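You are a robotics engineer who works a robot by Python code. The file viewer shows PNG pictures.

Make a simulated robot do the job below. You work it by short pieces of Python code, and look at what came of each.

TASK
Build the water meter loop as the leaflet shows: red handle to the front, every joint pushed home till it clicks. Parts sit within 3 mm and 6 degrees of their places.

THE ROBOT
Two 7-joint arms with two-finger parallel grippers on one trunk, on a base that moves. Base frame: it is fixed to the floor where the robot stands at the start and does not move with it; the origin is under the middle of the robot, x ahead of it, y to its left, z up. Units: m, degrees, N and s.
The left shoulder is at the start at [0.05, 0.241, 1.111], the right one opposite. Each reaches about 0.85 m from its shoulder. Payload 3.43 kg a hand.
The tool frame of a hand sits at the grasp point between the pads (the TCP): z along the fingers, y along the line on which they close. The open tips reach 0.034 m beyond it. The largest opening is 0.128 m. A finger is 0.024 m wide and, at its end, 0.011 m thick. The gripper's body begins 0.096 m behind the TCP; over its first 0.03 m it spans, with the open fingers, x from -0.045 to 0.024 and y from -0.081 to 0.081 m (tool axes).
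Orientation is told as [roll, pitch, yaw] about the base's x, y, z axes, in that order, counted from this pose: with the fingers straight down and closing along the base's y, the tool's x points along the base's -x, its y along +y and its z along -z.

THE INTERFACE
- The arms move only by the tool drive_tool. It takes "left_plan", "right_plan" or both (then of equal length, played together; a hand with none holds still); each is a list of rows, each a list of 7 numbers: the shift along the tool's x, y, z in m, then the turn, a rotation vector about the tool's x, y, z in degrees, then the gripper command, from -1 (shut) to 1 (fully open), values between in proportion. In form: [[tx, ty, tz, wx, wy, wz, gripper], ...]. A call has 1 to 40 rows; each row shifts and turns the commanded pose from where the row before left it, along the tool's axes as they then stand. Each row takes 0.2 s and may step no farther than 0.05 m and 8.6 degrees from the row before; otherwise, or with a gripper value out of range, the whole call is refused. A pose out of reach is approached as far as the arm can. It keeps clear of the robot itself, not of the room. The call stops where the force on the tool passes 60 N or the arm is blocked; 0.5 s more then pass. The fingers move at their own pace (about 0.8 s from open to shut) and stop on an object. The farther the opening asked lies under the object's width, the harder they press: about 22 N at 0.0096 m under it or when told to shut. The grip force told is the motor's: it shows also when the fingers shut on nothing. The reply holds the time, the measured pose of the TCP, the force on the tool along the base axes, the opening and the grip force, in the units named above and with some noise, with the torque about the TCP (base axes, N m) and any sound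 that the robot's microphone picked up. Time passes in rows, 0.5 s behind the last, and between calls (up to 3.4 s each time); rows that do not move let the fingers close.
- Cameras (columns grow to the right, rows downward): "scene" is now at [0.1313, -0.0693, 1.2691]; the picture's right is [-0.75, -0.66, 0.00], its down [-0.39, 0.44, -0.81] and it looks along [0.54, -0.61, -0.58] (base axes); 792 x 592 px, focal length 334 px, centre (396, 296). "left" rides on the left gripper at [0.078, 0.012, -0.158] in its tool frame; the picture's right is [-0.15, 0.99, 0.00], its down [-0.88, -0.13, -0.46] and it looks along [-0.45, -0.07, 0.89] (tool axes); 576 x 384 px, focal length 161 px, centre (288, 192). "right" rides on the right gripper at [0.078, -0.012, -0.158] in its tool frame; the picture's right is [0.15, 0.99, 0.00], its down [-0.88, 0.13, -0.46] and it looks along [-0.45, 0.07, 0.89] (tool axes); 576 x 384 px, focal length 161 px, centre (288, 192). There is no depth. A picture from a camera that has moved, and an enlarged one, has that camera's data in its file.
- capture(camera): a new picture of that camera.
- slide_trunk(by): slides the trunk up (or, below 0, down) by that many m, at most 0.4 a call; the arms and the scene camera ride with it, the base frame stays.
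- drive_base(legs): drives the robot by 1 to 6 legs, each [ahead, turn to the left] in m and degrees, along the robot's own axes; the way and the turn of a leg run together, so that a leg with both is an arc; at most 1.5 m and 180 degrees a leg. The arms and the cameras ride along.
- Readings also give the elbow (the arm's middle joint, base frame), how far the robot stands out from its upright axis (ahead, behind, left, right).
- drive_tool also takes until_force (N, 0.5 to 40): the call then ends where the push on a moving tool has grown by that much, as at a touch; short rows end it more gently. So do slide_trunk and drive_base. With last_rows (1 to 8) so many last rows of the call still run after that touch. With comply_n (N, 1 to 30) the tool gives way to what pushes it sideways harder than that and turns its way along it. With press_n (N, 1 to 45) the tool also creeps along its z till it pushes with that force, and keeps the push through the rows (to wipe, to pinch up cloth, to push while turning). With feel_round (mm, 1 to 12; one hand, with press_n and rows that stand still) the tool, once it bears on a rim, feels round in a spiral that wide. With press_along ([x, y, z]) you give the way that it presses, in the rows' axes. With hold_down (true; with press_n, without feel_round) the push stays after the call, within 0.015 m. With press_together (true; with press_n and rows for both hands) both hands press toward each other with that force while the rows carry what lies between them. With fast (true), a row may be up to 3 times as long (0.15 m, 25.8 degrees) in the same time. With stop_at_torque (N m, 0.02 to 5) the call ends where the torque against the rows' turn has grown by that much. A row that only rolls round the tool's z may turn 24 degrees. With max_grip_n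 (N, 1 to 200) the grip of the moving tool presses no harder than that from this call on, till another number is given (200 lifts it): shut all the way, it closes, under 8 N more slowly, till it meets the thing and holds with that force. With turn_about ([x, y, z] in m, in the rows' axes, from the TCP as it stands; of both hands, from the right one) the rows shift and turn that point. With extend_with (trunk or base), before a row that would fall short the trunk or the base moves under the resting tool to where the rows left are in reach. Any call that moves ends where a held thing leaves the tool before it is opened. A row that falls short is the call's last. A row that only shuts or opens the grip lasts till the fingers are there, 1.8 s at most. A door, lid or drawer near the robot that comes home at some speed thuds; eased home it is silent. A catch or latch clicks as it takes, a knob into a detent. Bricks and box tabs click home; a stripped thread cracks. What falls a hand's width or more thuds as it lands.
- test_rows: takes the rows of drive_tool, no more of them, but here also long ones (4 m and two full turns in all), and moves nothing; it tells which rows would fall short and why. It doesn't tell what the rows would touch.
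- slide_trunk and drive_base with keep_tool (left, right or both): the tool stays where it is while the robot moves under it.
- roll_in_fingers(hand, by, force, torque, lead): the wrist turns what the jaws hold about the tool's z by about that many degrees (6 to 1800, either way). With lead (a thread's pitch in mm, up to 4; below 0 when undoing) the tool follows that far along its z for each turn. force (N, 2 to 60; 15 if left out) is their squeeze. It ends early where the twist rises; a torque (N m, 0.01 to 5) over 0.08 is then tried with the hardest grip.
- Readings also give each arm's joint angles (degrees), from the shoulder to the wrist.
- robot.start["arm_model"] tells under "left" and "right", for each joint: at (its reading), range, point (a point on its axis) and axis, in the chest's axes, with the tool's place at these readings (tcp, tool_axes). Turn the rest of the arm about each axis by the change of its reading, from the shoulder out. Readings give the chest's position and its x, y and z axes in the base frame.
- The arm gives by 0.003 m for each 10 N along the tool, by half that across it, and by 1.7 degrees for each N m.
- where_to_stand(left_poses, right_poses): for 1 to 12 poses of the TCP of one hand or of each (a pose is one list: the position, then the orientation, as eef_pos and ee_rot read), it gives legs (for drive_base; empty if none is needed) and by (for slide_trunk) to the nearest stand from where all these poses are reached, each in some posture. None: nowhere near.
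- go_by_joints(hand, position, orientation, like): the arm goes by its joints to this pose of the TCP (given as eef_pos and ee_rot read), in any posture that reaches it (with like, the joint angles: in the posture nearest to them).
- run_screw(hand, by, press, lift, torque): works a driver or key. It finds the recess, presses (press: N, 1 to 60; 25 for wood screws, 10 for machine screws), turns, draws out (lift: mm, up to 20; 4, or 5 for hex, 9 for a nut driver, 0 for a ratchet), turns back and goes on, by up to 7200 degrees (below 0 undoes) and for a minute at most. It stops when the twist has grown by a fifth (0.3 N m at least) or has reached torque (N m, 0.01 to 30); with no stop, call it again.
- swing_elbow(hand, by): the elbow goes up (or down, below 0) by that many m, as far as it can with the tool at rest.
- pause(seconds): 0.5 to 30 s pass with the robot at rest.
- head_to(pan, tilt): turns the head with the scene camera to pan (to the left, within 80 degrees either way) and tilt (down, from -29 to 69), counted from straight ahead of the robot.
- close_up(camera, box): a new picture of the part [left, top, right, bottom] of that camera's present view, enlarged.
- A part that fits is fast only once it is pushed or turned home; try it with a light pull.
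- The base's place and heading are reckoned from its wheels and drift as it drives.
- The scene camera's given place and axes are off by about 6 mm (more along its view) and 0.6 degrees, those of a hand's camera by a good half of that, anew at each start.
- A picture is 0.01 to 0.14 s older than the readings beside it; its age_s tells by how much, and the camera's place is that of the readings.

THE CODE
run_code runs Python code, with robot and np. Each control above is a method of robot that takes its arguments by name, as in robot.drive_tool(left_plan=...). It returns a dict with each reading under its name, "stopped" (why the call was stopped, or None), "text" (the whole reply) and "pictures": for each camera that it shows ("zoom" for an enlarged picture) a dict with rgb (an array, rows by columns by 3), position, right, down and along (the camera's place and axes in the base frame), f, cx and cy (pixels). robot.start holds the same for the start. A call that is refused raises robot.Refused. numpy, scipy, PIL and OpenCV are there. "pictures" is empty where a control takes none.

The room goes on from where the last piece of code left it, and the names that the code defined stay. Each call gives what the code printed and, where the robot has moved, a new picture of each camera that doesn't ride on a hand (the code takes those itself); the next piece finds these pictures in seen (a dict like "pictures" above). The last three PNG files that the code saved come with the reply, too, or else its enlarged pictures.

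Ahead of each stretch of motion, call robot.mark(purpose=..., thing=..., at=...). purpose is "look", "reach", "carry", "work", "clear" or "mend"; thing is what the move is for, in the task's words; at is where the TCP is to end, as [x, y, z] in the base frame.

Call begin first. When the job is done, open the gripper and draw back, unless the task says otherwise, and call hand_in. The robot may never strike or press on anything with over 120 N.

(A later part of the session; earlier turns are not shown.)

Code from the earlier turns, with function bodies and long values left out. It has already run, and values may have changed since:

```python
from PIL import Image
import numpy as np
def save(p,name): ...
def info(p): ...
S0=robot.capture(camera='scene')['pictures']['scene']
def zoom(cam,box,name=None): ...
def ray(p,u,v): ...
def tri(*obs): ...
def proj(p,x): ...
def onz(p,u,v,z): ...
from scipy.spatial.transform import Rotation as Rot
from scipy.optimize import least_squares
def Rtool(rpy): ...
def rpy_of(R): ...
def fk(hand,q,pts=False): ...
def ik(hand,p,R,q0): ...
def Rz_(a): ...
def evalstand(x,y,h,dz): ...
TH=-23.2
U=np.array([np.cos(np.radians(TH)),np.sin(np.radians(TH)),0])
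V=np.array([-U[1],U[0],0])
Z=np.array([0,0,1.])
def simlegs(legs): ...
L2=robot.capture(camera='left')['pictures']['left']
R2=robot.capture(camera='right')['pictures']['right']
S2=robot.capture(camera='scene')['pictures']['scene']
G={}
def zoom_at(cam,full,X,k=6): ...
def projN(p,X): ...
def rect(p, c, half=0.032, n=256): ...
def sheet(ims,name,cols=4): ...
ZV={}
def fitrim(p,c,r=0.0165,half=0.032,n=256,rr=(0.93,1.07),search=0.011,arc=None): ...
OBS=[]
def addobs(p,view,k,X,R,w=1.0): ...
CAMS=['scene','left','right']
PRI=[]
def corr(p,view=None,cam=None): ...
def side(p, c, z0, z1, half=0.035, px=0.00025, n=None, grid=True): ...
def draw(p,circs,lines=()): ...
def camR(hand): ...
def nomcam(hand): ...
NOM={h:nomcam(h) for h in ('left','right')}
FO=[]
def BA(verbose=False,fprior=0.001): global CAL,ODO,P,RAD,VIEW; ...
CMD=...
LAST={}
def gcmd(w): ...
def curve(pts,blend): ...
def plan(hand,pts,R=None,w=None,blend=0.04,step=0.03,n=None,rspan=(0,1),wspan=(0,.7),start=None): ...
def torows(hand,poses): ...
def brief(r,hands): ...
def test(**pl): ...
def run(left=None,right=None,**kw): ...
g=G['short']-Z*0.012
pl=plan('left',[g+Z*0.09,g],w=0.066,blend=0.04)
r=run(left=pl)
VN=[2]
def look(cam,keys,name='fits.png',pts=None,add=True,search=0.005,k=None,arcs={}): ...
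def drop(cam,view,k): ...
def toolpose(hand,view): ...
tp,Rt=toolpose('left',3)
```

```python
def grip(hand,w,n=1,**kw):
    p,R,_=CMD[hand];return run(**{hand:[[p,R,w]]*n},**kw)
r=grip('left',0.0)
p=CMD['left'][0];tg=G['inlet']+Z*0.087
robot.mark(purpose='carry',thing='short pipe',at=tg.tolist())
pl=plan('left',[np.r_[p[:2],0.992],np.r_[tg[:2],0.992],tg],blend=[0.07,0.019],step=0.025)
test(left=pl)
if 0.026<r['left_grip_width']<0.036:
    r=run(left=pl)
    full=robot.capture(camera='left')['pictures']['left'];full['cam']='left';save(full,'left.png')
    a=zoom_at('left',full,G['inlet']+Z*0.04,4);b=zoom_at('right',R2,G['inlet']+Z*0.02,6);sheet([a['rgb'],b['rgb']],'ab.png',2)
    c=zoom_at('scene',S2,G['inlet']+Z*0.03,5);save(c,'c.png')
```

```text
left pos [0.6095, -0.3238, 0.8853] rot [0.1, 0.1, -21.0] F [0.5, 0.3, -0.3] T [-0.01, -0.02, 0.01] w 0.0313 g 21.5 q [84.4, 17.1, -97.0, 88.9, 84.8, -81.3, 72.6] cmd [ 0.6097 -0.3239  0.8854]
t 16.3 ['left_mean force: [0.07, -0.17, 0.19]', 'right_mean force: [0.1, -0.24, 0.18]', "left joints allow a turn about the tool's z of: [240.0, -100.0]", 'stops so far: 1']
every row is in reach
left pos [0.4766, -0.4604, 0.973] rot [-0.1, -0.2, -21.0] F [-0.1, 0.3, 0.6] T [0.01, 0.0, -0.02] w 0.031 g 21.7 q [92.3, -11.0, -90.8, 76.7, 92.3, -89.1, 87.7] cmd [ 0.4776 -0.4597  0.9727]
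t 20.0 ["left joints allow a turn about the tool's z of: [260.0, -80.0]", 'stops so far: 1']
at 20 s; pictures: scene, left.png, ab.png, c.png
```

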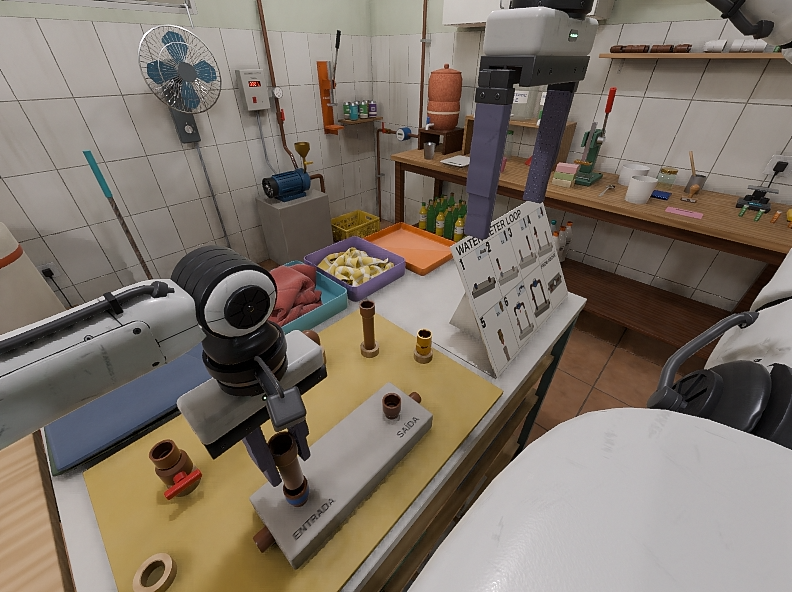

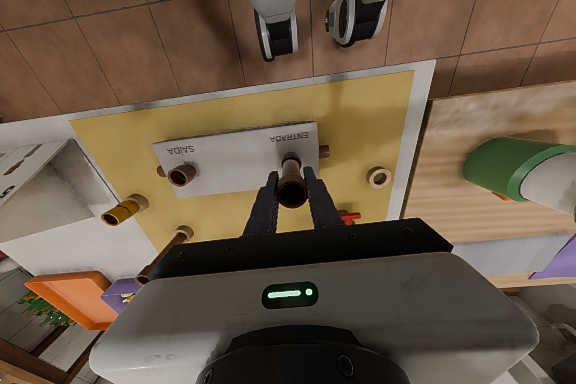

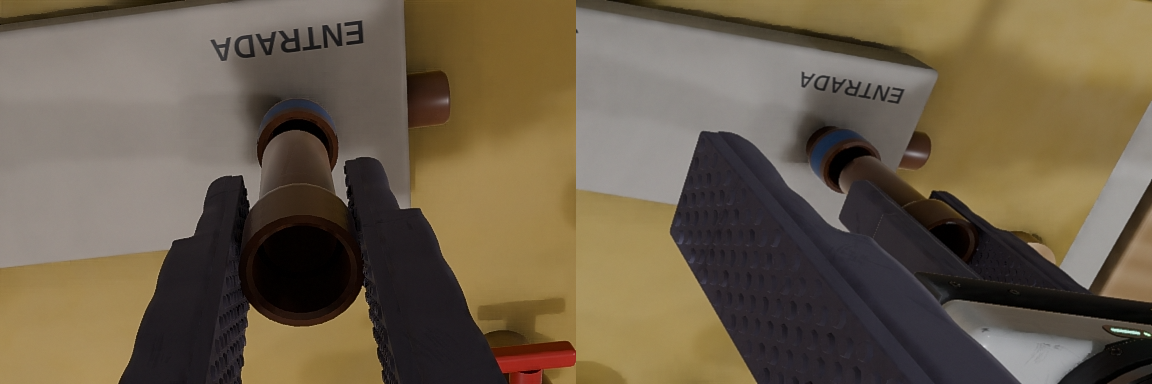

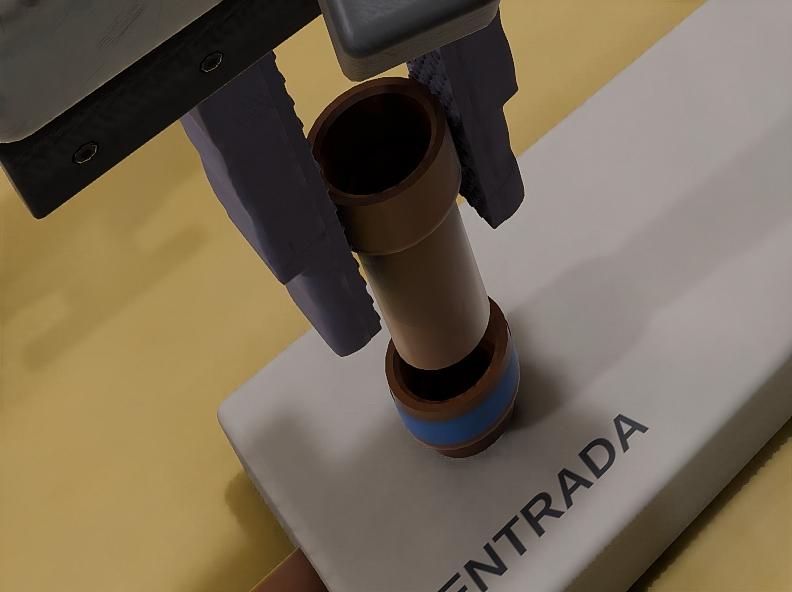

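```python
look('left',['inlet','outlet','brass'],arcs={'inlet':np.arange(-15,196,3)},search=0.003);BA()
def align(c,z0,z1,cams=('scene','left','right'),views={},name='align.png',half=0.03,px=0.00015):
    ims=[]
    for cam in cams:
        full=robot.capture(camera=cam)['pictures'][cam];full['cam']=cam
        p=zoom_at(cam,corr(full),np.r_[c[:2],(z0+z1)/2],5)
        vw=views.get(cam)
        if cam=='scene' or (cam=='right' and vw==2):
            ref=S2 if cam=='scene' else R2;vw=2
            print(cam,'moved',np.round((np.array(p['position'])-ref['position'])*1000,1))
            if np.linalg.norm(np.array(p['position'])-ref['position'])<0.003:
                for k in ('position','right','down','along'):p[k]=ref[k]
        ims.append(side(corr(p,vw),c,z0,z1,half,px))
    sheet(ims,name,len(ims))
align(G['inlet'],0.84,0.94,views={'left':VN[0],'right':2})
tp,Rt=toolpose('left',VN[0]);print(tp,rpy_of(Rt),'in tool',Rt.T@(G['inlet']-tp))
```

```text
left 4 inlet off [-0.26 -0.84  0.  ] dia 32.32 0.81
left 4 outlet off [-0.42 -0.73  0.  ] dia 32.11 0.85
left 4 brass off [-0.63 -1.32  0.  ] dia 31.93 0.88
cost 15.4 dia 32.37 finger [11.6272 64.3233 34.0158]
scene [-7.01  0.19 -1.93  0.03 -0.14 -0.21  0.  ]
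left [-4.14  1.36 -1.41 -0.11 -0.17 -0.09  0.  ]
right [ 1.71  4.44  9.73 -0.02  0.17 -0.07  0.  ]
brass [ 0.4032 -0.8244  0.8787] [0.8 0.9 1.6]
inlet [ 0.4779 -0.4598  0.8848] [0.6 0.4 1.4]
long [ 0.5226 -0.7979  0.9438] [0.8 0.7 1.5]
meter [ 0.6546 -0.6356  0.9272] [0.9 0.8 1.6]
outlet [ 0.4053 -0.6356  0.8847] [0.7 0.5 1.5]
short [ 0.6097 -0.3245  0.8989] [0.7 0.5 1.5]
valve [ 0.6753 -0.4275  0.904 ] [0.7 0.5 1.5]
span 0.1903 -22.45
scene moved [0.  0.  0.2]
right moved [0. 0. 0.]
[ 0.4768 -0.4596  0.973 ] [ -0.1344  -0.2505 -21.0212] in tool [-0.0007  0.0005  0.0882]
at 20 s; pictures: fits.png, left.png, align.png
```

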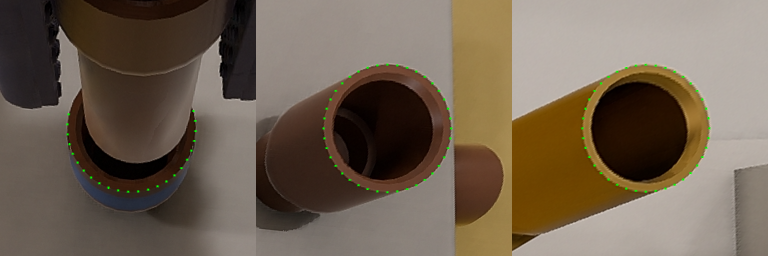

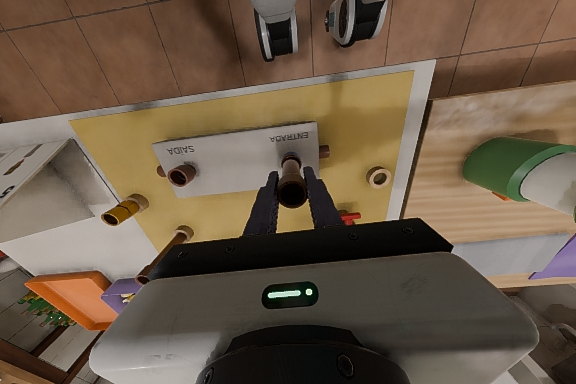

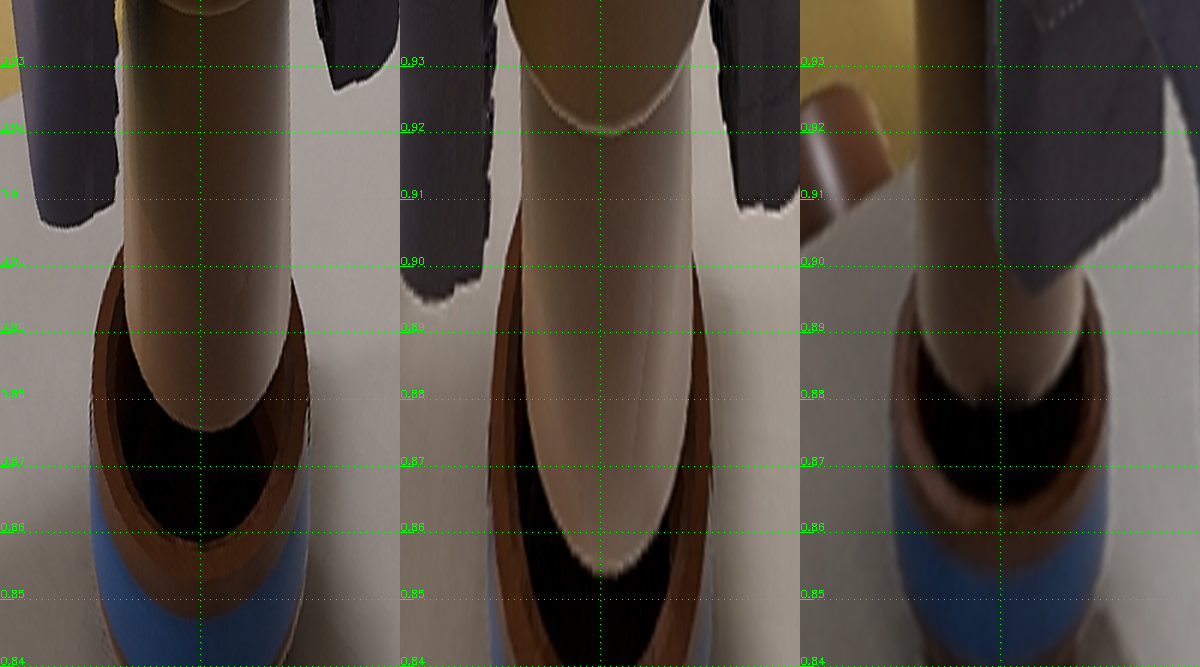

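```python
def line(hand,dxy,dz,step=0.004,R=None):
    p,R0_,w=CMD[hand];n=int(np.ceil(abs(dz)/step));R=R0_ if R is None else R
    return [[p+np.r_[np.array(dxy),dz*(i+1)/n],R,w] for i in range(n)]
pl=line('left',[0.00096,0.00074],-0.040)
robot.mark(purpose='work',thing='short pipe, pushed home in the inlet',at=(pl[-1][0]+Z*0.009).tolist())
r=run(left=pl,until_force=22)
align(G['inlet'],0.84,0.99,views={'right':2},px=0.0002)
```

```text
left pos [0.4777, -0.4599, 0.9413] rot [0.0, -0.2, -21.0] F [0.1, 1.7, 18.6] T [0.17, 0.02, 0.0] w 0.0313 g 21.4 q [89.0, -11.3, -94.0, 76.0, 89.8, -86.1, 87.4] cmd [ 0.4786 -0.4589  0.9327]
t 22.4 ["left joints allow a turn about the tool's z of: [260.0, -80.0]", 'heard: snap', 'stops so far: 1']
scene moved [-0.8  1.   3.6]
right moved [-0.8  1.8  0.3]
at 22 s; pictures: scene, align.png
```

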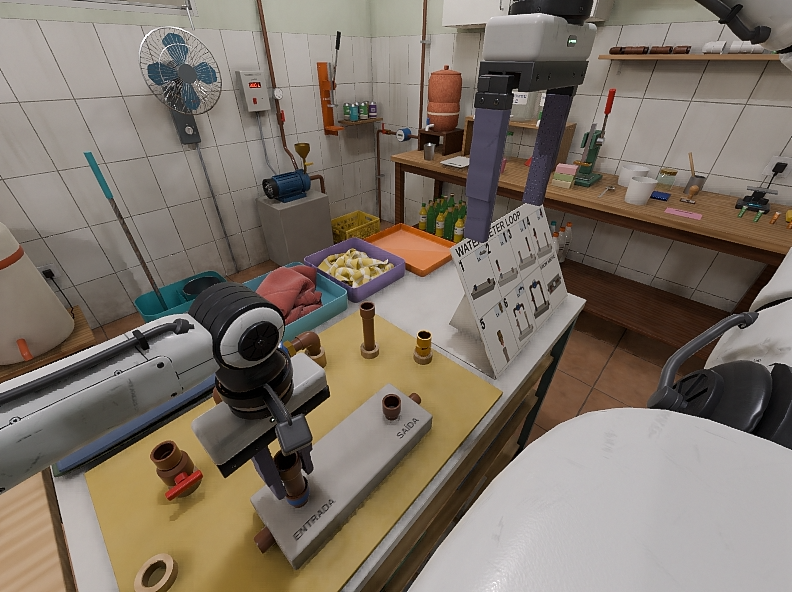

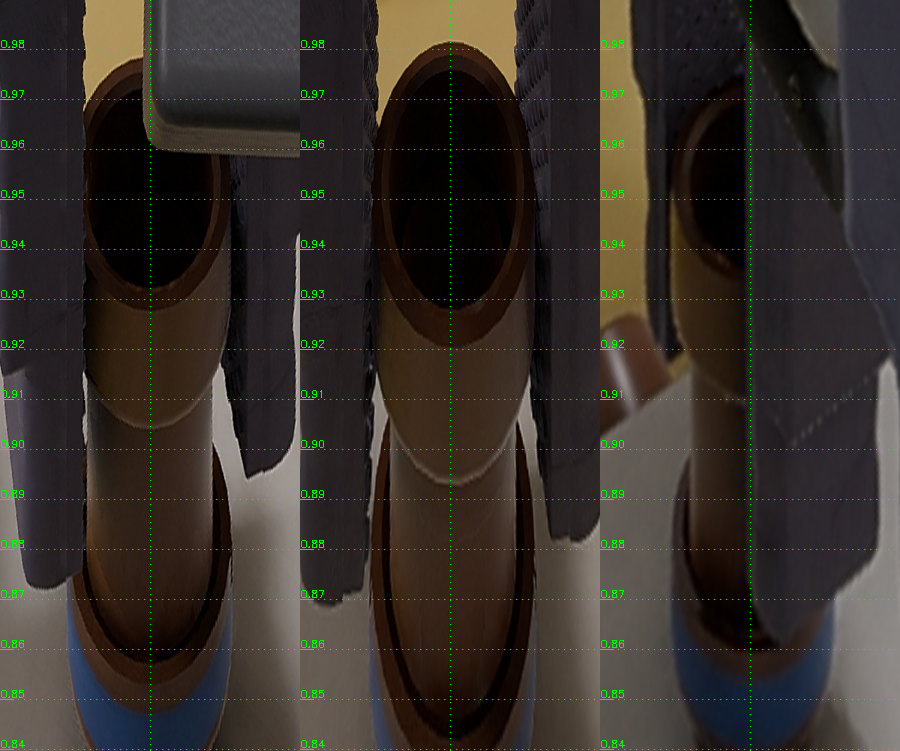

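```python
def pull(hand,thing,extra=0.002):
    p,R,w=CMD[hand];z=LAST[hand+'_eef_pos'][2]+extra;q=np.r_[p[:2],z]
    robot.mark(purpose='work',thing=thing+', light pull to check the joint',at=q.tolist())
    return run(**{hand:[[(p+q)/2,R,w],[q,R,w],[q,R,w],[q,R,w],[q,R,w]]})
r=pull('left','short pipe')
```

```text
left pos [0.4778, -0.4599, 0.9413] rot [-0.2, -0.1, -21.0] F [-0.5, -1.1, -8.9] T [-0.05, -0.02, -0.02] w 0.0315 g 21.5 q [89.0, -11.0, -93.8, 76.5, 89.7, -86.2, 87.6] cmd [ 0.4786 -0.4589  0.9433]
t 23.5 ['left_mean force: [-0.07, -1.07, -7.75]', 'right_mean force: [0.11, -0.17, -0.32]', "left joints allow a turn about the tool's z of: [260.0, -80.0]", 'stops so far: 1']
at 24 s; pictures: scene
```

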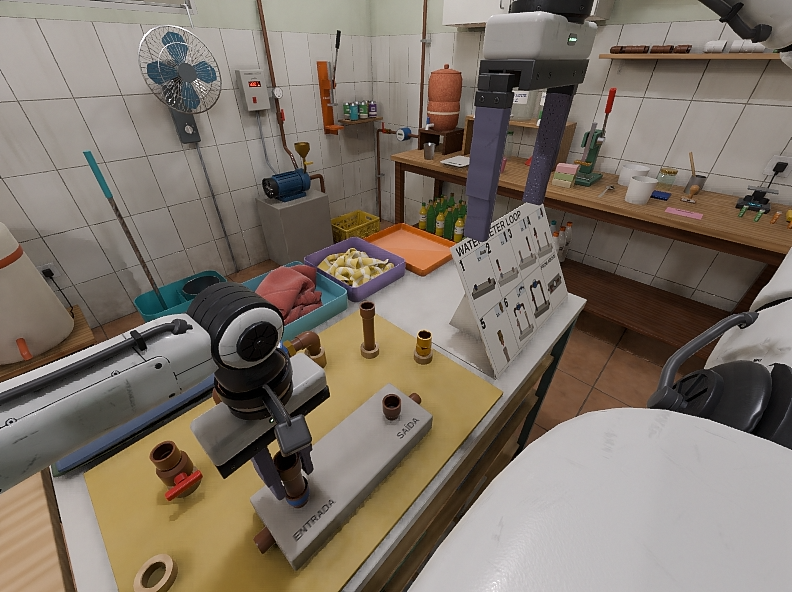

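```python
for p,c in ((S2,'scene'),(L2,'left'),(R2,'right'),(S0,'scene')):p['cam']=c
cS,cL,cR,cS0=corr(S2,2),corr(L2,2),corr(R2,2),corr(S0,0)
uv=lambda x:np.round([x@U,x@V,x[2]],3)
x,e=tri((cS,451,247),(cS0,563,172));print('top left',x,e,uv(x),proj(cR,x),proj(cL,x))
x,e=tri((cS,497,378),(cS0,583,303));print('front left',x,e,uv(x))
x,e=tri((cS,450,322),(cS0,549,261));print('back left',x,e,uv(x))
print('brass',uv(G['brass']),'long',uv(G['long']))
gv=G['valve']-Z*0.040;gl=G['long']-Z*0.014
p=CMD['left'][0]
for yaw in (-22.5,-45):
    plR=plan('right',[gl+Z*0.11,gl],R=Rtool([0,0,yaw]),w=0.066,blend=0.06,rspan=(0,.7));print(len(plR));test(right=plR)
st=[p,CMD['left'][1],0.07]
plL=[st,st]+plan('left',[np.r_[p[:2],1.04],np.r_[gv[:2],1.0],gv],R=Rtool([0,0,-22.5]),w=0.075,blend=0.05,start=st);print(len(plL));test(left=plL)
```

```text
top left [ 0.3772 -0.873   1.0656] [0.0017, 0.0017] [ 0.691 -0.654  1.066] [221.6341 204.87  ] [-28.0416 211.9715]
front left [ 0.2389 -0.8301  0.7984] [0.0005, 0.0005] [ 0.547 -0.669  0.798]
back left [ 0.3781 -0.9791  0.7965] [0.002, 0.002] [ 0.733 -0.751  0.796]
brass [ 0.695 -0.599  0.879] long [ 0.795 -0.528  0.944]
20
every row is in reach
20
every row is in reach
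21
every row is in reach
at 24 s; pictures: scene
```

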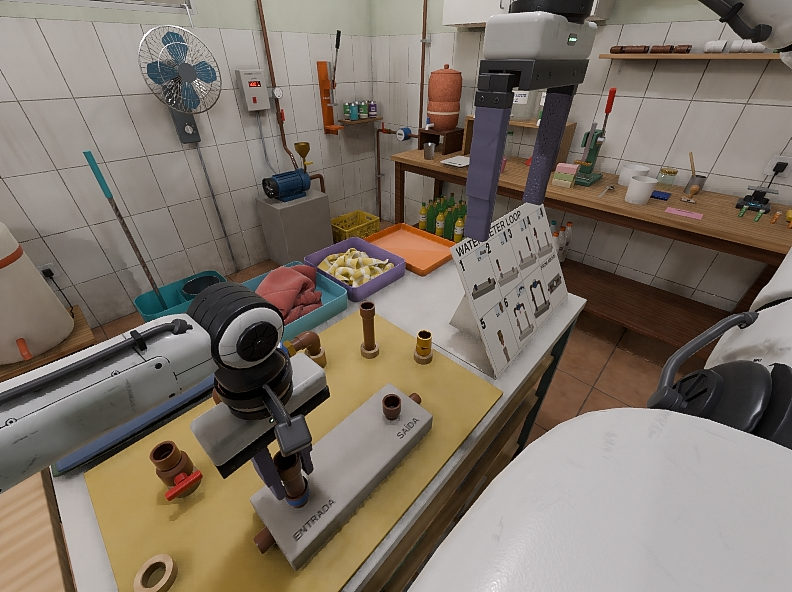

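```python
a=zoom('right',[20,110,290,250],'a.png');a['cam']='right'
b=zoom('scene',[400,190,600,390],'b.png');b['cam']='scene'
c=robot.capture(camera='left')['pictures']['left'];c['cam']='left';save(c,'c.png')
```

```text
at 24 s; pictures: a.png, b.png, c.png
```

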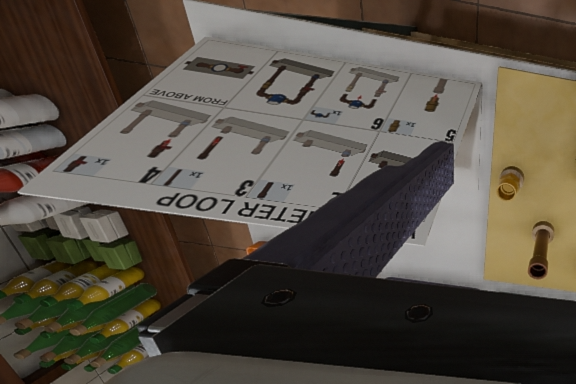

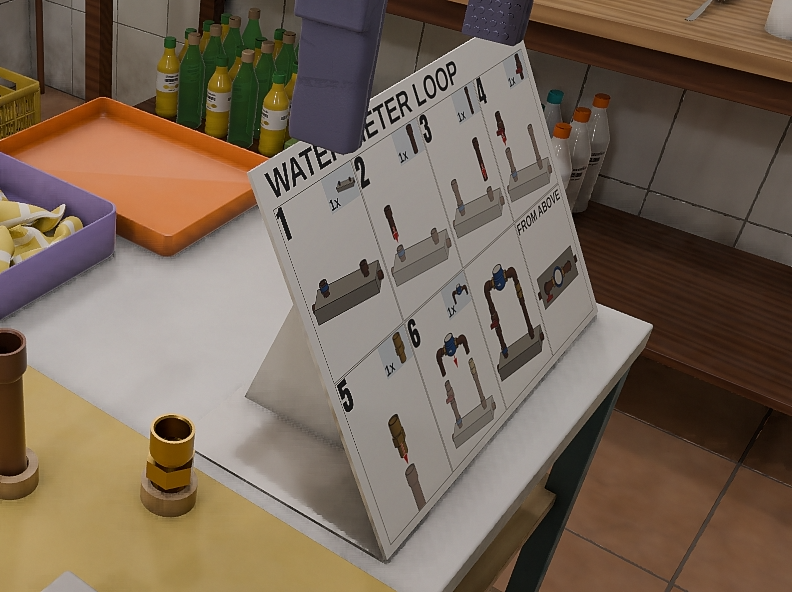

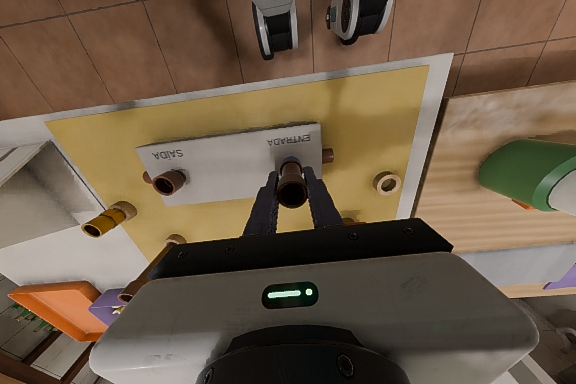

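```python
x,e=tri((corr(a),425,245),(corr(b),249,173));print('top left',x,e,uv(x));LEAF_TL=x
x,e=tri((corr(a),484,82),(corr(b),386,559));print('front left',x,e,uv(x));LEAF_FL=x
Sn=robot.capture(camera='scene')['pictures']['scene'];Sn['cam']='scene'
pr=np.array(LAST['right_eef_pos']);Rr=CMD['right'][1]
z=zoom('scene',[380,0,720,255]);z['cam']='scene'
m1=side(corr(z),pr,pr[2]-0.05,pr[2]+0.30,0.15,0.0005,n=-Rr[:,1])
pl_=np.array(LAST['left_eef_pos']);Rl=CMD['left'][1]
z=zoom('right',[340,130,576,330]);z['cam']='right';save(z,'b.png')
m2=side(corr(z),pl_,pl_[2]-0.05,pl_[2]+0.30,0.15,0.0005,n=Rl[:,1])
z=zoom('scene',[100,230,460,500]);z['cam']='scene'
m3=side(corr(z),pl_,pl_[2]-0.05,pl_[2]+0.30,0.15,0.0005,n=-Rl[:,0])
print(m1.shape,m2.shape,m3.shape);sheet([m[:700,:600] for m in (m1,m2,m3)],'a.png',3)
```

```text
top left [ 0.3788 -0.88    1.063 ] [0.001, 0.001] [ 0.695 -0.66   1.063]
front left [ 0.2399 -0.8215  0.8082] [0.0006, 0.0006] [ 0.544 -0.661  0.808]
(701, 600, 3) (701, 600, 3) (701, 600, 3)
at 24 s; pictures: b.png, a.png
```

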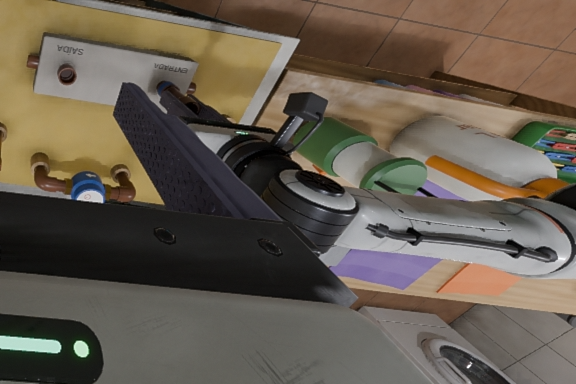

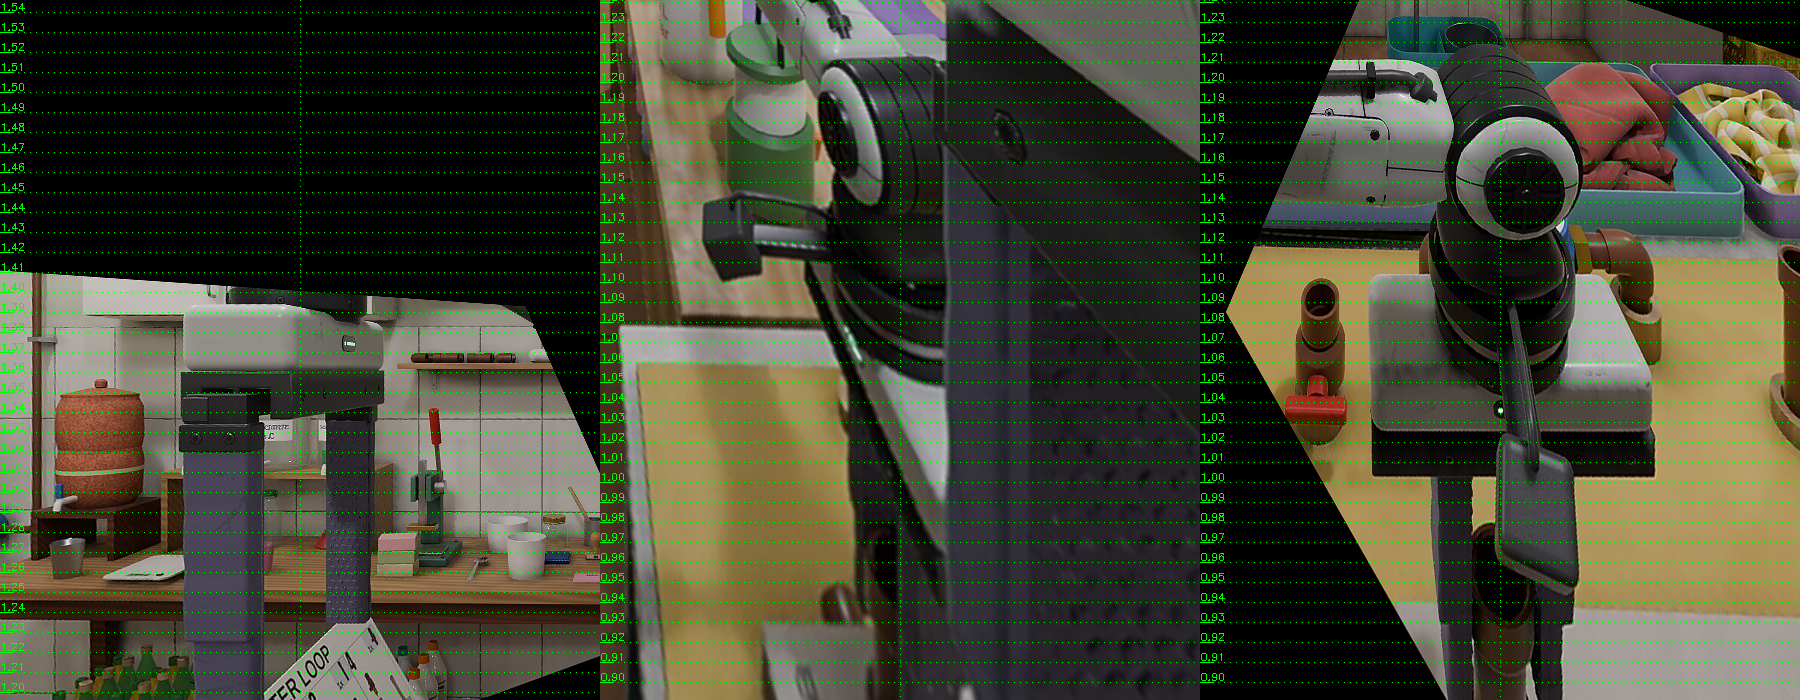

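```python
gv=G['valve']-Z*0.038;gl=G['long']-Z*0.014
p=CMD['left'][0]
robot.mark(purpose='clear',thing='short pipe',at=p.tolist())
r=grip('left',0.07)
plR=plan('right',[gl+Z*0.12,gl],R=Rtool([0,0,-35]),w=0.066,blend=0.06,rspan=(0,.7),n=20)
plL=plan('left',[np.r_[p[:2],1.04],np.r_[gv[:2],1.0],gv],R=Rtool([0,0,-22.5]),w=0.075,blend=0.05,n=20)
robot.mark(purpose='reach',thing='long pipe (right hand) and valve with red handle (left hand)',at=gl.tolist())
r=run(left=plL,right=plR);print(r['chest position'],r['right_elbow'])
G['s2']=G['inlet']+Z*0.0705
look('right',['long'],'f1.png');vR=VN[0]
look('left',['valve'],'f2.png');vL=VN[0]
look('scene',['s2','outlet','brass'],'f3.png');vS=VN[0]
BA()
for h,v,k in (('right',vR,'long'),('left',vL,'valve')):
    tp,Rt=toolpose(h,v);print(h,tp,rpy_of(Rt),'in tool',Rt.T@(G[k]-tp))
def cat(names,out):
    ims=[np.array(Image.open(n).convert('RGB')) for n in names];H=max(i.shape[0] for i in ims)
    Image.fromarray(np.hstack([np.pad(i,((0,H-i.shape[0]),(0,0),(0,0))) for i in ims])).save(out)
cat(['f1.png','f2.png','f3.png'],'fits.png');cat(['left.png','right.png'],'hands.png')
```

```text
left pos [0.4778, -0.4601, 0.9416] rot [-0.2, -0.1, -21.0] F [-0.2, 0.1, -0.5] T [-0.02, -0.01, -0.02] w 0.0704 g 0.1 q [88.9, -11.1, -93.8, 76.3, 89.7, -86.2, 87.4] cmd [ 0.4786 -0.4589  0.9433]
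t 24.7 ['left_mean force: [0.35, -0.03, -0.45]', 'right_mean force: [0.09, -0.02, 0.26]', "left joints allow a turn about the tool's z of: [260.0, -80.0]", 'stops so far: 1']
left pos [0.6734, -0.4284, 0.8655] rot [0.1, 0.6, -22.5] F [0.9, 0.6, 0.4] T [-0.01, -0.01, -0.01] w 0.0732 g 0.1 q [80.0, -8.7, -93.9, 39.7, 85.6, -81.2, 47.7] cmd [ 0.6753 -0.4275  0.866 ]
right pos [0.5226, -0.7967, 0.9302] rot [-0.2, 0.0, -34.8] F [-0.7, 0.8, -0.7] T [0.03, -0.02, -0.02] w 0.0657 g 0.0 q [-65.6, 137.6, 32.2, 65.6, -53.6, 64.0, -161.2] cmd [ 0.5226 -0.7979  0.9298]
t 29.1 ["left joints allow a turn about the tool's z of: [220.0, -120.0]", "right joints allow a turn about the tool's z of: [340.0, -10.0]", 'stops so far: 1']
[0.1692, -0.1943, 1.2056] [0.2623, -0.7044, 1.2883]
right 5 long off [0.52 0.96 0.  ] dia 32.56 0.84
left 6 valve off [ 0.38 -0.01  0.  ] dia 32.21 0.82
scene 7 s2 off [-0.26  0.06  0.  ] dia 32.38 0.85
scene 7 outlet off [-0.16  0.02  0.  ] dia 32.33 0.85
scene 7 brass off [-0.27  0.17  0.  ] dia 32.32 0.76
cost 17.1 dia 32.35 finger [11.6242 64.2983 34.0166]
scene [-7.14  0.2  -1.88  0.04 -0.16 -0.21  0.  ]
left [-4.17  1.27 -1.56 -0.14 -0.16 -0.09 -0.01]
right [ 1.55  4.33  9.98 -0.05  0.21 -0.08 -0.01]
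brass [ 0.4035 -0.824   0.879 ] [0.6 0.7 1.5]
inlet [ 0.4781 -0.4596  0.885 ] [0.6 0.4 1.4]
long [ 0.5227 -0.7974  0.9441] [0.6 0.5 1.4]
meter [ 0.6547 -0.6354  0.9274] [0.8 0.7 1.5]
outlet [ 0.4055 -0.6354  0.885 ] [0.6 0.4 1.4]
s2 [ 0.4779 -0.4595  0.9555] [1.  0.8 2.2]
short [ 0.6097 -0.3244  0.8992] [0.6 0.4 1.4]
valve [ 0.6754 -0.4273  0.9042] [0.6 0.4 1.4]
span 0.1902 -22.43
right [ 0.5228 -0.7963  0.9296] [ -0.1961   0.0307 -34.7891] in tool [-0.0005 -0.001  -0.0145]
left [ 0.6751 -0.4277  0.8652] [  0.0931   0.3603 -22.5347] in tool [ 0.0001  0.0005 -0.0389]
at 29 s; pictures: scene, scene.png, fits.png, hands.png
```

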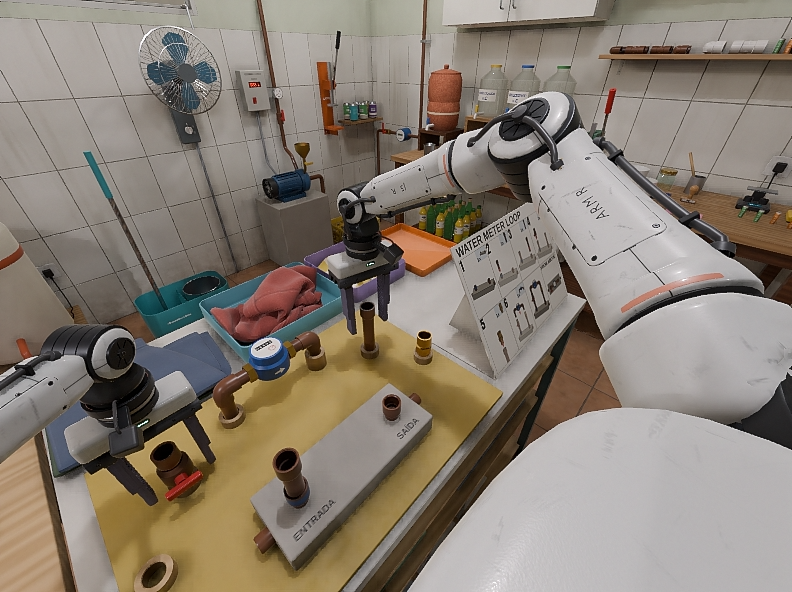

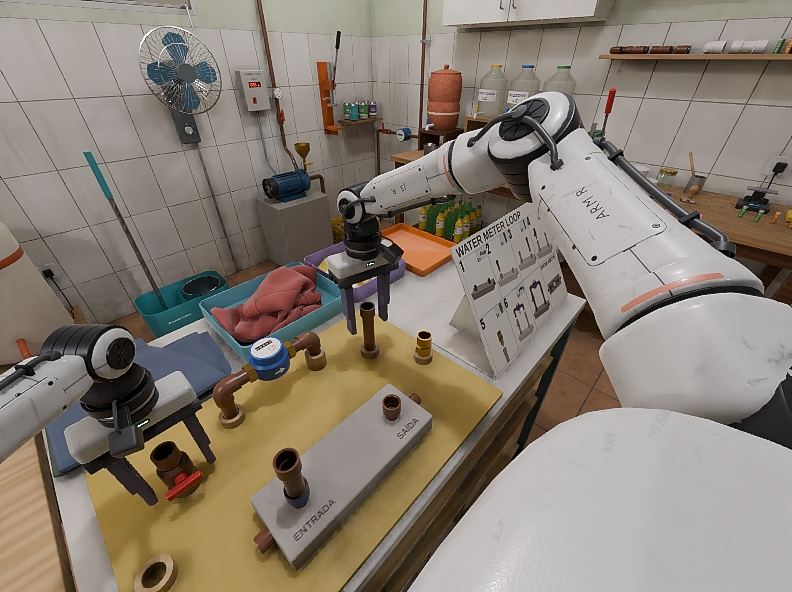

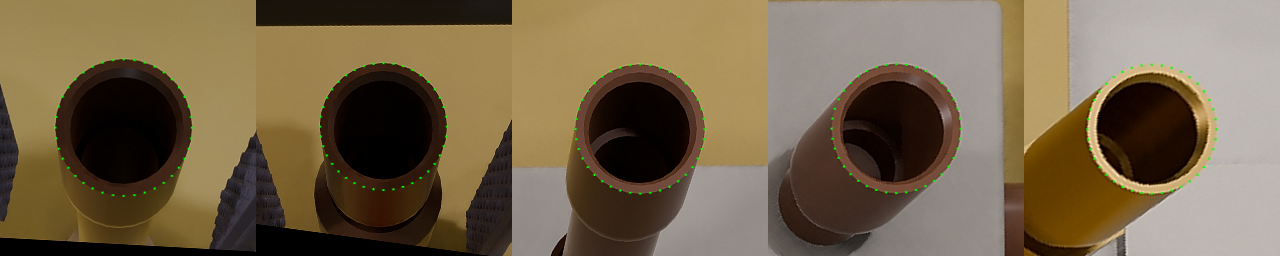

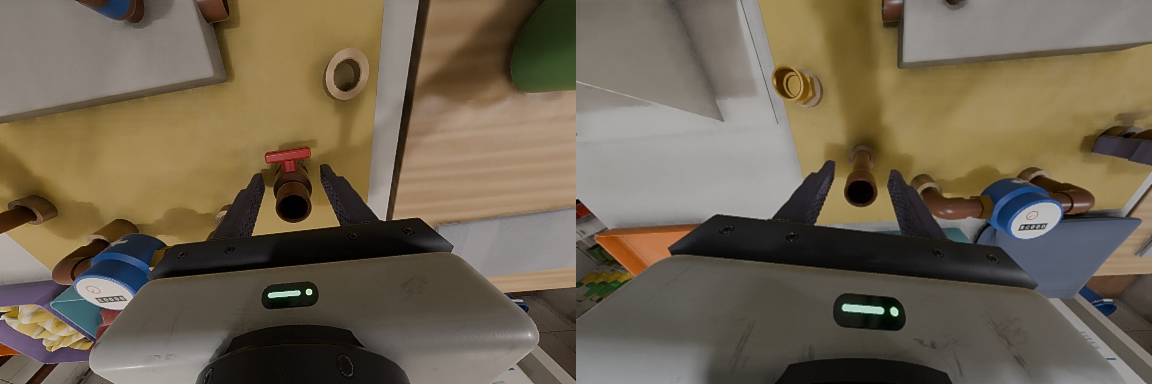

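```python
full=ZV[('right',vR,'full')];ZV[('right',vR,'meter')]=zoom_at('right',corr(full),G['meter'],4);ZV[('right',vR,'brass')]=zoom_at('right',corr(full),G['brass'],5)
full=ZV[('left',vL,'full')];ZV[('left',vL,'handle')]=zoom_at('left',corr(full),G['valve']-Z*0.05-U*0.025,6);vValve=vL;vLong=vR
CMD['right'][0]=np.array([0.5227,-0.7966,0.9299]);CMD['right'][1]=Rtool([-0.1,0,-34.85])
g=np.r_[G['long'][:2],0.9299];tg=G['outlet']+Z*0.131
st=[g,CMD['right'][1],0.0]
pl=plan('right',[np.r_[g[:2],1.035],np.r_[tg[:2],1.035],tg],R=Rtool([0,0,-40]),blend=[0.07,0.019],step=0.025,start=st,rspan=(.15,.9))
t=robot.test_rows(right_plan=torows('right',[st]+pl))['text'];print(t)
if t.startswith('every'):
    robot.mark(purpose='reach',thing='long pipe',at=g.tolist())
    r=run(right=[st])
    if 0.026<r['right_grip_width']<0.036:
        robot.mark(purpose='carry',thing='long pipe',at=tg.tolist())
        r=run(right=pl)
        look('right',['outlet','s2'],'f1.png',arcs={'outlet':np.arange(20,200,3)},search=0.003);vR=VN[0]
        look('scene',['s2','brass'],'f3.png');vS=VN[0];BA();cat(['f1.png','f3.png'],'fits.png')
```

```text
every row is in reach
right pos [0.523, -0.7967, 0.9308] rot [-0.1, 0.0, -34.8] F [-1.2, -0.2, -0.3] T [0.03, 0.01, 0.0] w 0.0316 g 21.9 q [-65.6, 137.6, 32.2, 65.3, -53.5, 64.1, -161.4] cmd [ 0.5227 -0.7974  0.9299]
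t 30.2 ["right joints allow a turn about the tool's z of: [340.0, -10.0]", 'stops so far: 1']
right pos [0.405, -0.6359, 1.0173] rot [0.3, 0.1, -40.1] F [-0.7, 0.1, -0.4] T [0.01, 0.01, 0.0] w 0.0316 g 22.1 q [-26.4, 126.1, 20.7, 118.7, -64.8, 66.8, -122.8] cmd [ 0.4055 -0.6354  1.016 ]
t 34.1 ["right joints allow a turn about the tool's z of: [310.0, -50.0]", 'stops so far: 1']
right 8 outlet off [1.2  0.75 0.  ] dia 32.3 0.82
right 8 s2 off [0.7  0.89 0.  ] dia 32.27 0.85
scene 9 s2 off [ 0.03 -0.21  0.  ] dia 32.36 0.85
scene 9 brass off [-0.07 -0.21  0.  ] dia 32.32 0.76
cost 19.3 dia 32.35 finger [11.6084 64.2136 33.9977]
scene [-7.04  0.78 -1.56  0.07 -0.19 -0.21 -0.01]
left [-4.16  1.19 -1.26 -0.15 -0.15 -0.1  -0.01]
right [ 1.64  4.42 10.19 -0.02  0.18 -0.07 -0.02]
brass [ 0.4038 -0.8238  0.8787] [0.6 0.7 1.5]
inlet [ 0.4783 -0.4596  0.8848] [0.5 0.4 1.4]
long [ 0.5229 -0.7973  0.9439] [0.6 0.5 1.4]
meter [ 0.6549 -0.6353  0.9272] [0.8 0.7 1.5]
outlet [ 0.4058 -0.6353  0.8847] [0.5 0.4 1.4]
s2 [ 0.4779 -0.4594  0.9553] [0.6 0.4 1.4]
short [ 0.6098 -0.3244  0.899 ] [0.6 0.4 1.4]
valve [ 0.6756 -0.4273  0.904 ] [0.6 0.4 1.4]
span 0.1901 -22.43
at 34 s; pictures: scene, f3.png, scene.png, fits.png
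```

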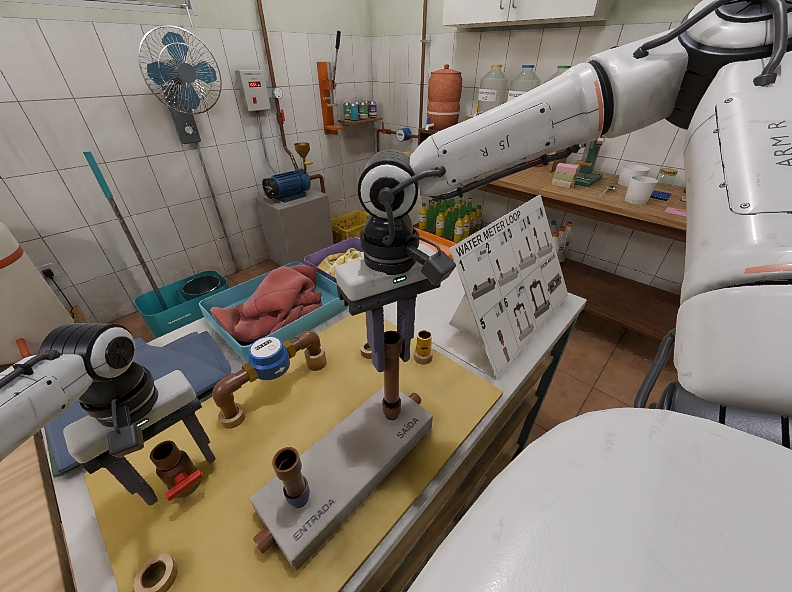

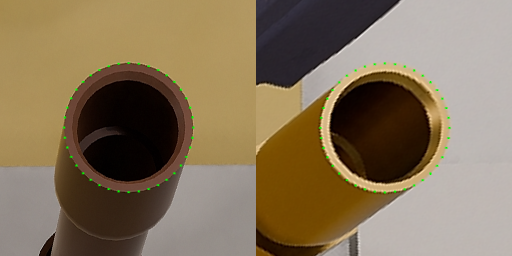

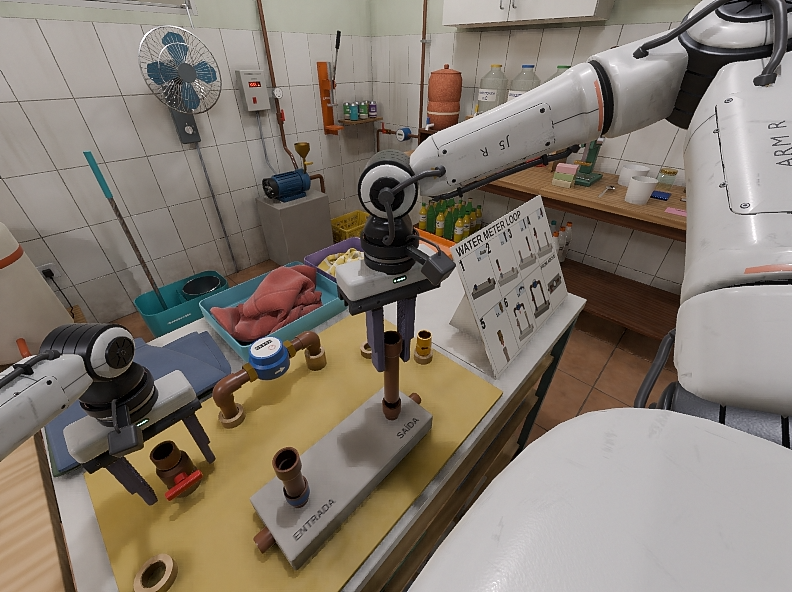

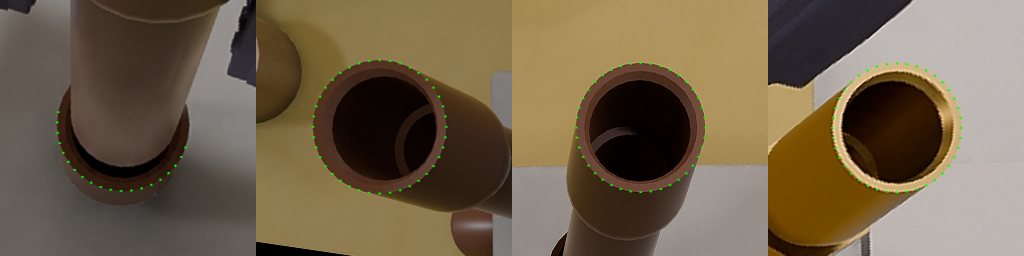

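```python
def align(c,z0,z1,views,name='align.png',half=0.03,px=0.00015):
    ims=[]
    for cam,vw in views.items():
        full=robot.capture(camera=cam)['pictures'][cam];full['cam']=cam
        p=corr(zoom_at(cam,corr(full),np.r_[c[:2],(z0+z1)/2],5),vw)
        d=c-p['position'];d=d[:2]/np.linalg.norm(d[:2]);print(cam,'right dir',np.round([d[1],-d[0]],2),'tan',round((p['position'][2]-c[2])/np.linalg.norm((c-p['position'])[:2]),2))
        ims.append(side(p,c,z0,z1,half,px))
    sheet(ims,name,len(ims));return ims
align(G['outlet'],0.83,0.95,{'scene':vS,'right':vR});
tp,Rt=toolpose('right',vR);print(tp,rpy_of(Rt),'in tool',Rt.T@(G['outlet']-tp))
```

```text
scene right dir [-0.93 -0.37] tan 1.33
right right dir [-0.54 -0.84] tan 4.06
[ 0.4059 -0.6355  1.017 ] [  0.1781   0.2413 -40.0383] in tool [-0.0003 -0.0003  0.1323]
at 34 s; pictures: align.png
```

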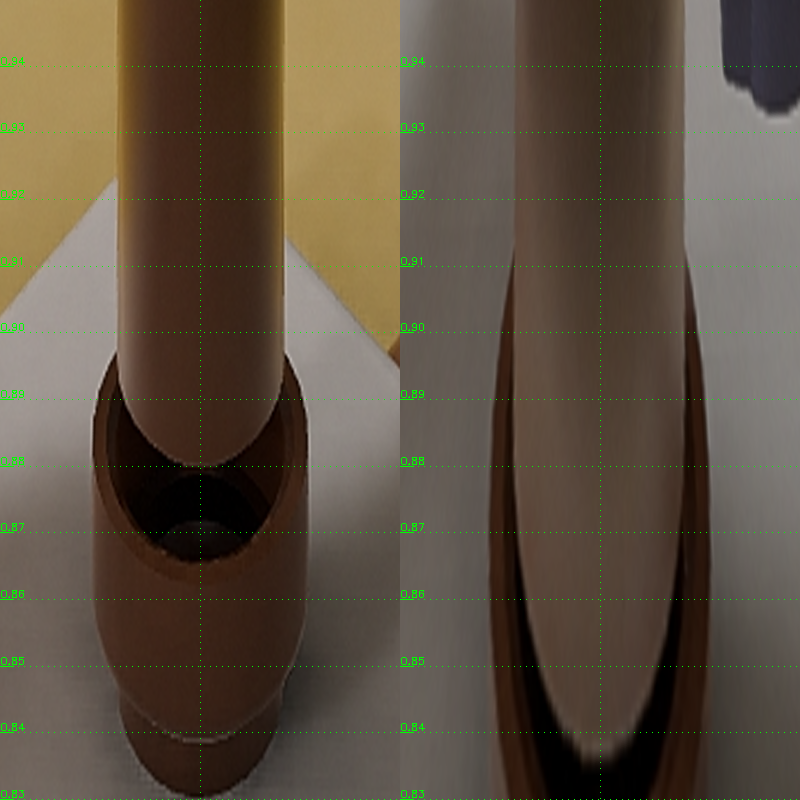

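```python
CMD['right'][0][2]=1.0169
pl=line('right',[0,0],-0.040)
robot.mark(purpose='work',thing='long pipe, pushed home in the outlet',at=(pl[-1][0]+Z*0.009).tolist())
r=run(right=pl,until_force=26)
if 'snap' in r['text'] and not r['stopped']:
    r=pull('right','long pipe',0.0015)
```

```text
right pos [0.4066, -0.636, 0.985] rot [-0.1, -0.4, -39.9] F [-3.1, -2.6, 18.2] T [-0.01, 0.15, 0.0] w 0.0316 g 22.0 q [-31.2, 126.7, 19.6, 119.6, -69.1, 61.5, -120.6] cmd [ 0.4055 -0.6354  0.9769]
t 36.6 ["right joints allow a turn about the tool's z of: [300.0, -50.0]", 'heard: snap', 'stops so far: 1']
right pos [0.4065, -0.6362, 0.985] rot [0.0, -0.3, -39.9] F [1.2, -0.4, -5.3] T [-0.09, -0.11, 0.01] w 0.0316 g 21.8 q [-30.8, 126.5, 19.4, 119.9, -69.1, 61.6, -120.6] cmd [ 0.4055 -0.6354  0.9865]
t 37.7 ['left_mean force: [0.11, -0.2, -0.14]', 'right_mean force: [0.19, 0.79, -5.32]', "right joints allow a turn about the tool's z of: [300.0, -50.0]", 'stops so far: 1']
at 38 s; pictures: scene
```

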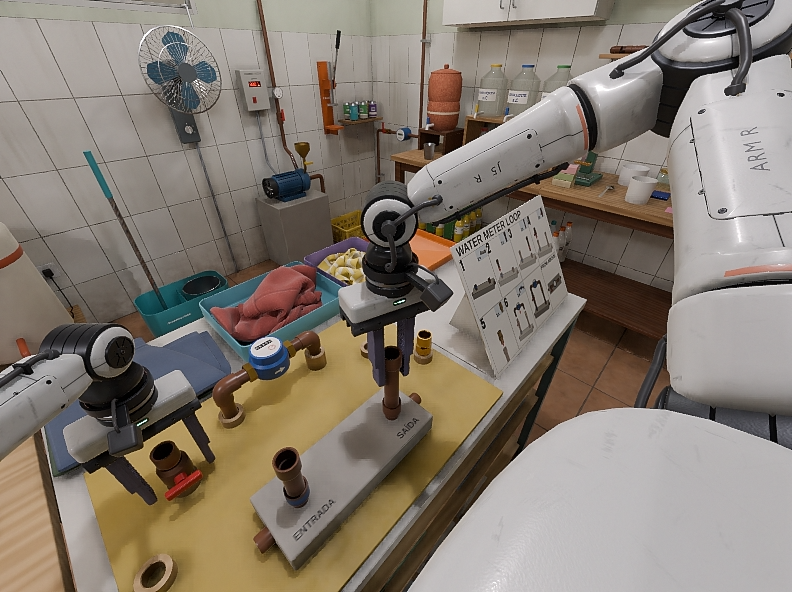

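```python
p=corr(ZV[('left',vValve,'handle')],vValve);m=rect(p,G['valve']-Z*0.046-U*0.025,0.035,700);Image.fromarray(m).save('h.png')
red=(m[...,0].astype(float)>1.9*m[...,1]+8)
cols=np.arange(170,530);lo=np.array([np.max(np.nonzero(red[:,c])[0]) for c in cols]);sl=np.polyfit(cols,lo,1)
print('handle yaw',TH-np.degrees(np.arctan(sl[0])),np.std(lo-np.polyval(sl,cols)))
YAW=-22.43
U1=np.array([np.cos(np.radians(YAW)),np.sin(np.radians(YAW)),0]);V1=np.cross(Z,U1)
Rb=Rot.from_rotvec(U1*np.radians(-8)).as_matrix()@Rtool([0,0,YAW-90])
gb=G['brass']-Z*0.012-Rb[:,2]*0.019
def boxpts(x,y,z):return np.array([[a,b,c] for a in np.linspace(*x,5) for b in np.linspace(*y,7) for c in np.linspace(*z,5)])
HP=np.vstack([boxpts((-.045,.03),(-.081,.081),(-.15,-.096)),boxpts((.04,.105),(-.035,.035),(-.19,-.145)),[[.05*np.cos(a),.05*np.sin(a),z] for a in np.linspace(0,6.28,20) for z in np.linspace(-.28,-.15,10)],boxpts((-.015,.015),(-.055,.055),(-.096,.034))])
LP=np.array([LEAF_FL+(LEAF_TL-LEAF_FL)*s-V*t for s in np.linspace(0,1,40) for t in np.linspace(0,.15,10)])
PP=np.array([np.r_[G['outlet'][:2],z] for z in np.linspace(.88,1.0,20)])
from scipy.spatial.distance import cdist
p=CMD['right'][0];stR=[p,CMD['right'][1],0.066]
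plR=plan('right',[np.r_[p[:2],1.085],gb-Rb[:,2]*0.16,gb],R=Rb,blend=[0.05,0.07],start=stR,rspan=(.08,.74),n=21)
for q,Q,w in plR:
    W=q+HP@Q.T;print(np.round(uv(q),3),round(rpy_of(Q)[2]),'leaflet',round(cdist(W,LP).min(),3),'pipe',round(cdist(W,PP).min()-.016,3))
test(right=[stR]+plR)
stL=[CMD['left'][0],CMD['left'][1],0.0];p=stL[0];tg=G['s2']+Z*(0.0955-0.039+0.011)
plL=plan('left',[np.r_[p[:2],1.043],np.r_[tg[:2],1.043],tg],blend=[0.11,0.019],start=stL,n=21);test(left=[stL]+plL)
print([ (round(float(np.linalg.norm((q-tg)[:2])),3),round(float(q[2]),3)) for q,_,_ in plL])
```

```text
handle yaw -22.40899250936963 0.3112156343896003
[ 0.623 -0.424  0.994] -40 leaflet 0.156 pipe -0.015
[ 0.623 -0.424  1.005] -40 leaflet 0.158 pipe -0.014
[ 0.623 -0.424  1.018] -40 leaflet 0.162 pipe -0.013
[ 0.623 -0.424  1.035] -45 leaflet 0.171 pipe -0.015
[ 0.624 -0.426  1.053] -50 leaflet 0.181 pipe 0.003
[ 0.629 -0.436  1.07 ] -56 leaflet 0.178 pipe 0.021
[ 0.638 -0.455  1.075] -62 leaflet 0.162 pipe 0.028
[ 0.648 -0.475  1.071] -69 leaflet 0.143 pipe 0.038
[ 0.658 -0.497  1.065] -75 leaflet 0.124 pipe 0.057
[ 0.669 -0.518  1.059] -82 leaflet 0.105 pipe 0.079
[ 0.678 -0.539  1.049] -90 leaflet 0.087 pipe 0.101
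[ 0.687 -0.557  1.035] -97 leaflet 0.071 pipe 0.118
[ 0.692 -0.571  1.015] -103 leaflet 0.062 pipe 0.126
[ 0.695 -0.579  0.994] -110 leaflet 0.059 pipe 0.115
[ 0.695 -0.583  0.972] -112 leaflet 0.046 pipe 0.097
[ 0.696 -0.586  0.952] -112 leaflet 0.043 pipe 0.08
[ 0.696 -0.589  0.933] -112 leaflet 0.04 pipe 0.067
[ 0.696 -0.591  0.917] -112 leaflet 0.037 pipe 0.057
[ 0.696 -0.593  0.903] -112 leaflet 0.036 pipe 0.05
[ 0.696 -0.594  0.893] -112 leaflet 0.035 pipe 0.047
[ 0.696 -0.595  0.886] -112 leaflet 0.033 pipe 0.045
every row is in reach
every row is in reach
[(0.2, 0.873), (0.2, 0.882), (0.2, 0.895), (0.2, 0.909), (0.2, 0.926), (0.2, 0.945), (0.198, 0.965), (0.192, 0.985), (0.183, 1.005), (0.169, 1.022), (0.15, 1.034), (0.128, 1.04), (0.107, 1.043), (0.086, 1.043), (0.066, 1.043), (0.047, 1.043), (0.03, 1.043), (0.016, 1.043), (0.005, 1.038), (0.0, 1.029), (0.0, 1.023)]
at 38 s; pictures: scene, h.png
```

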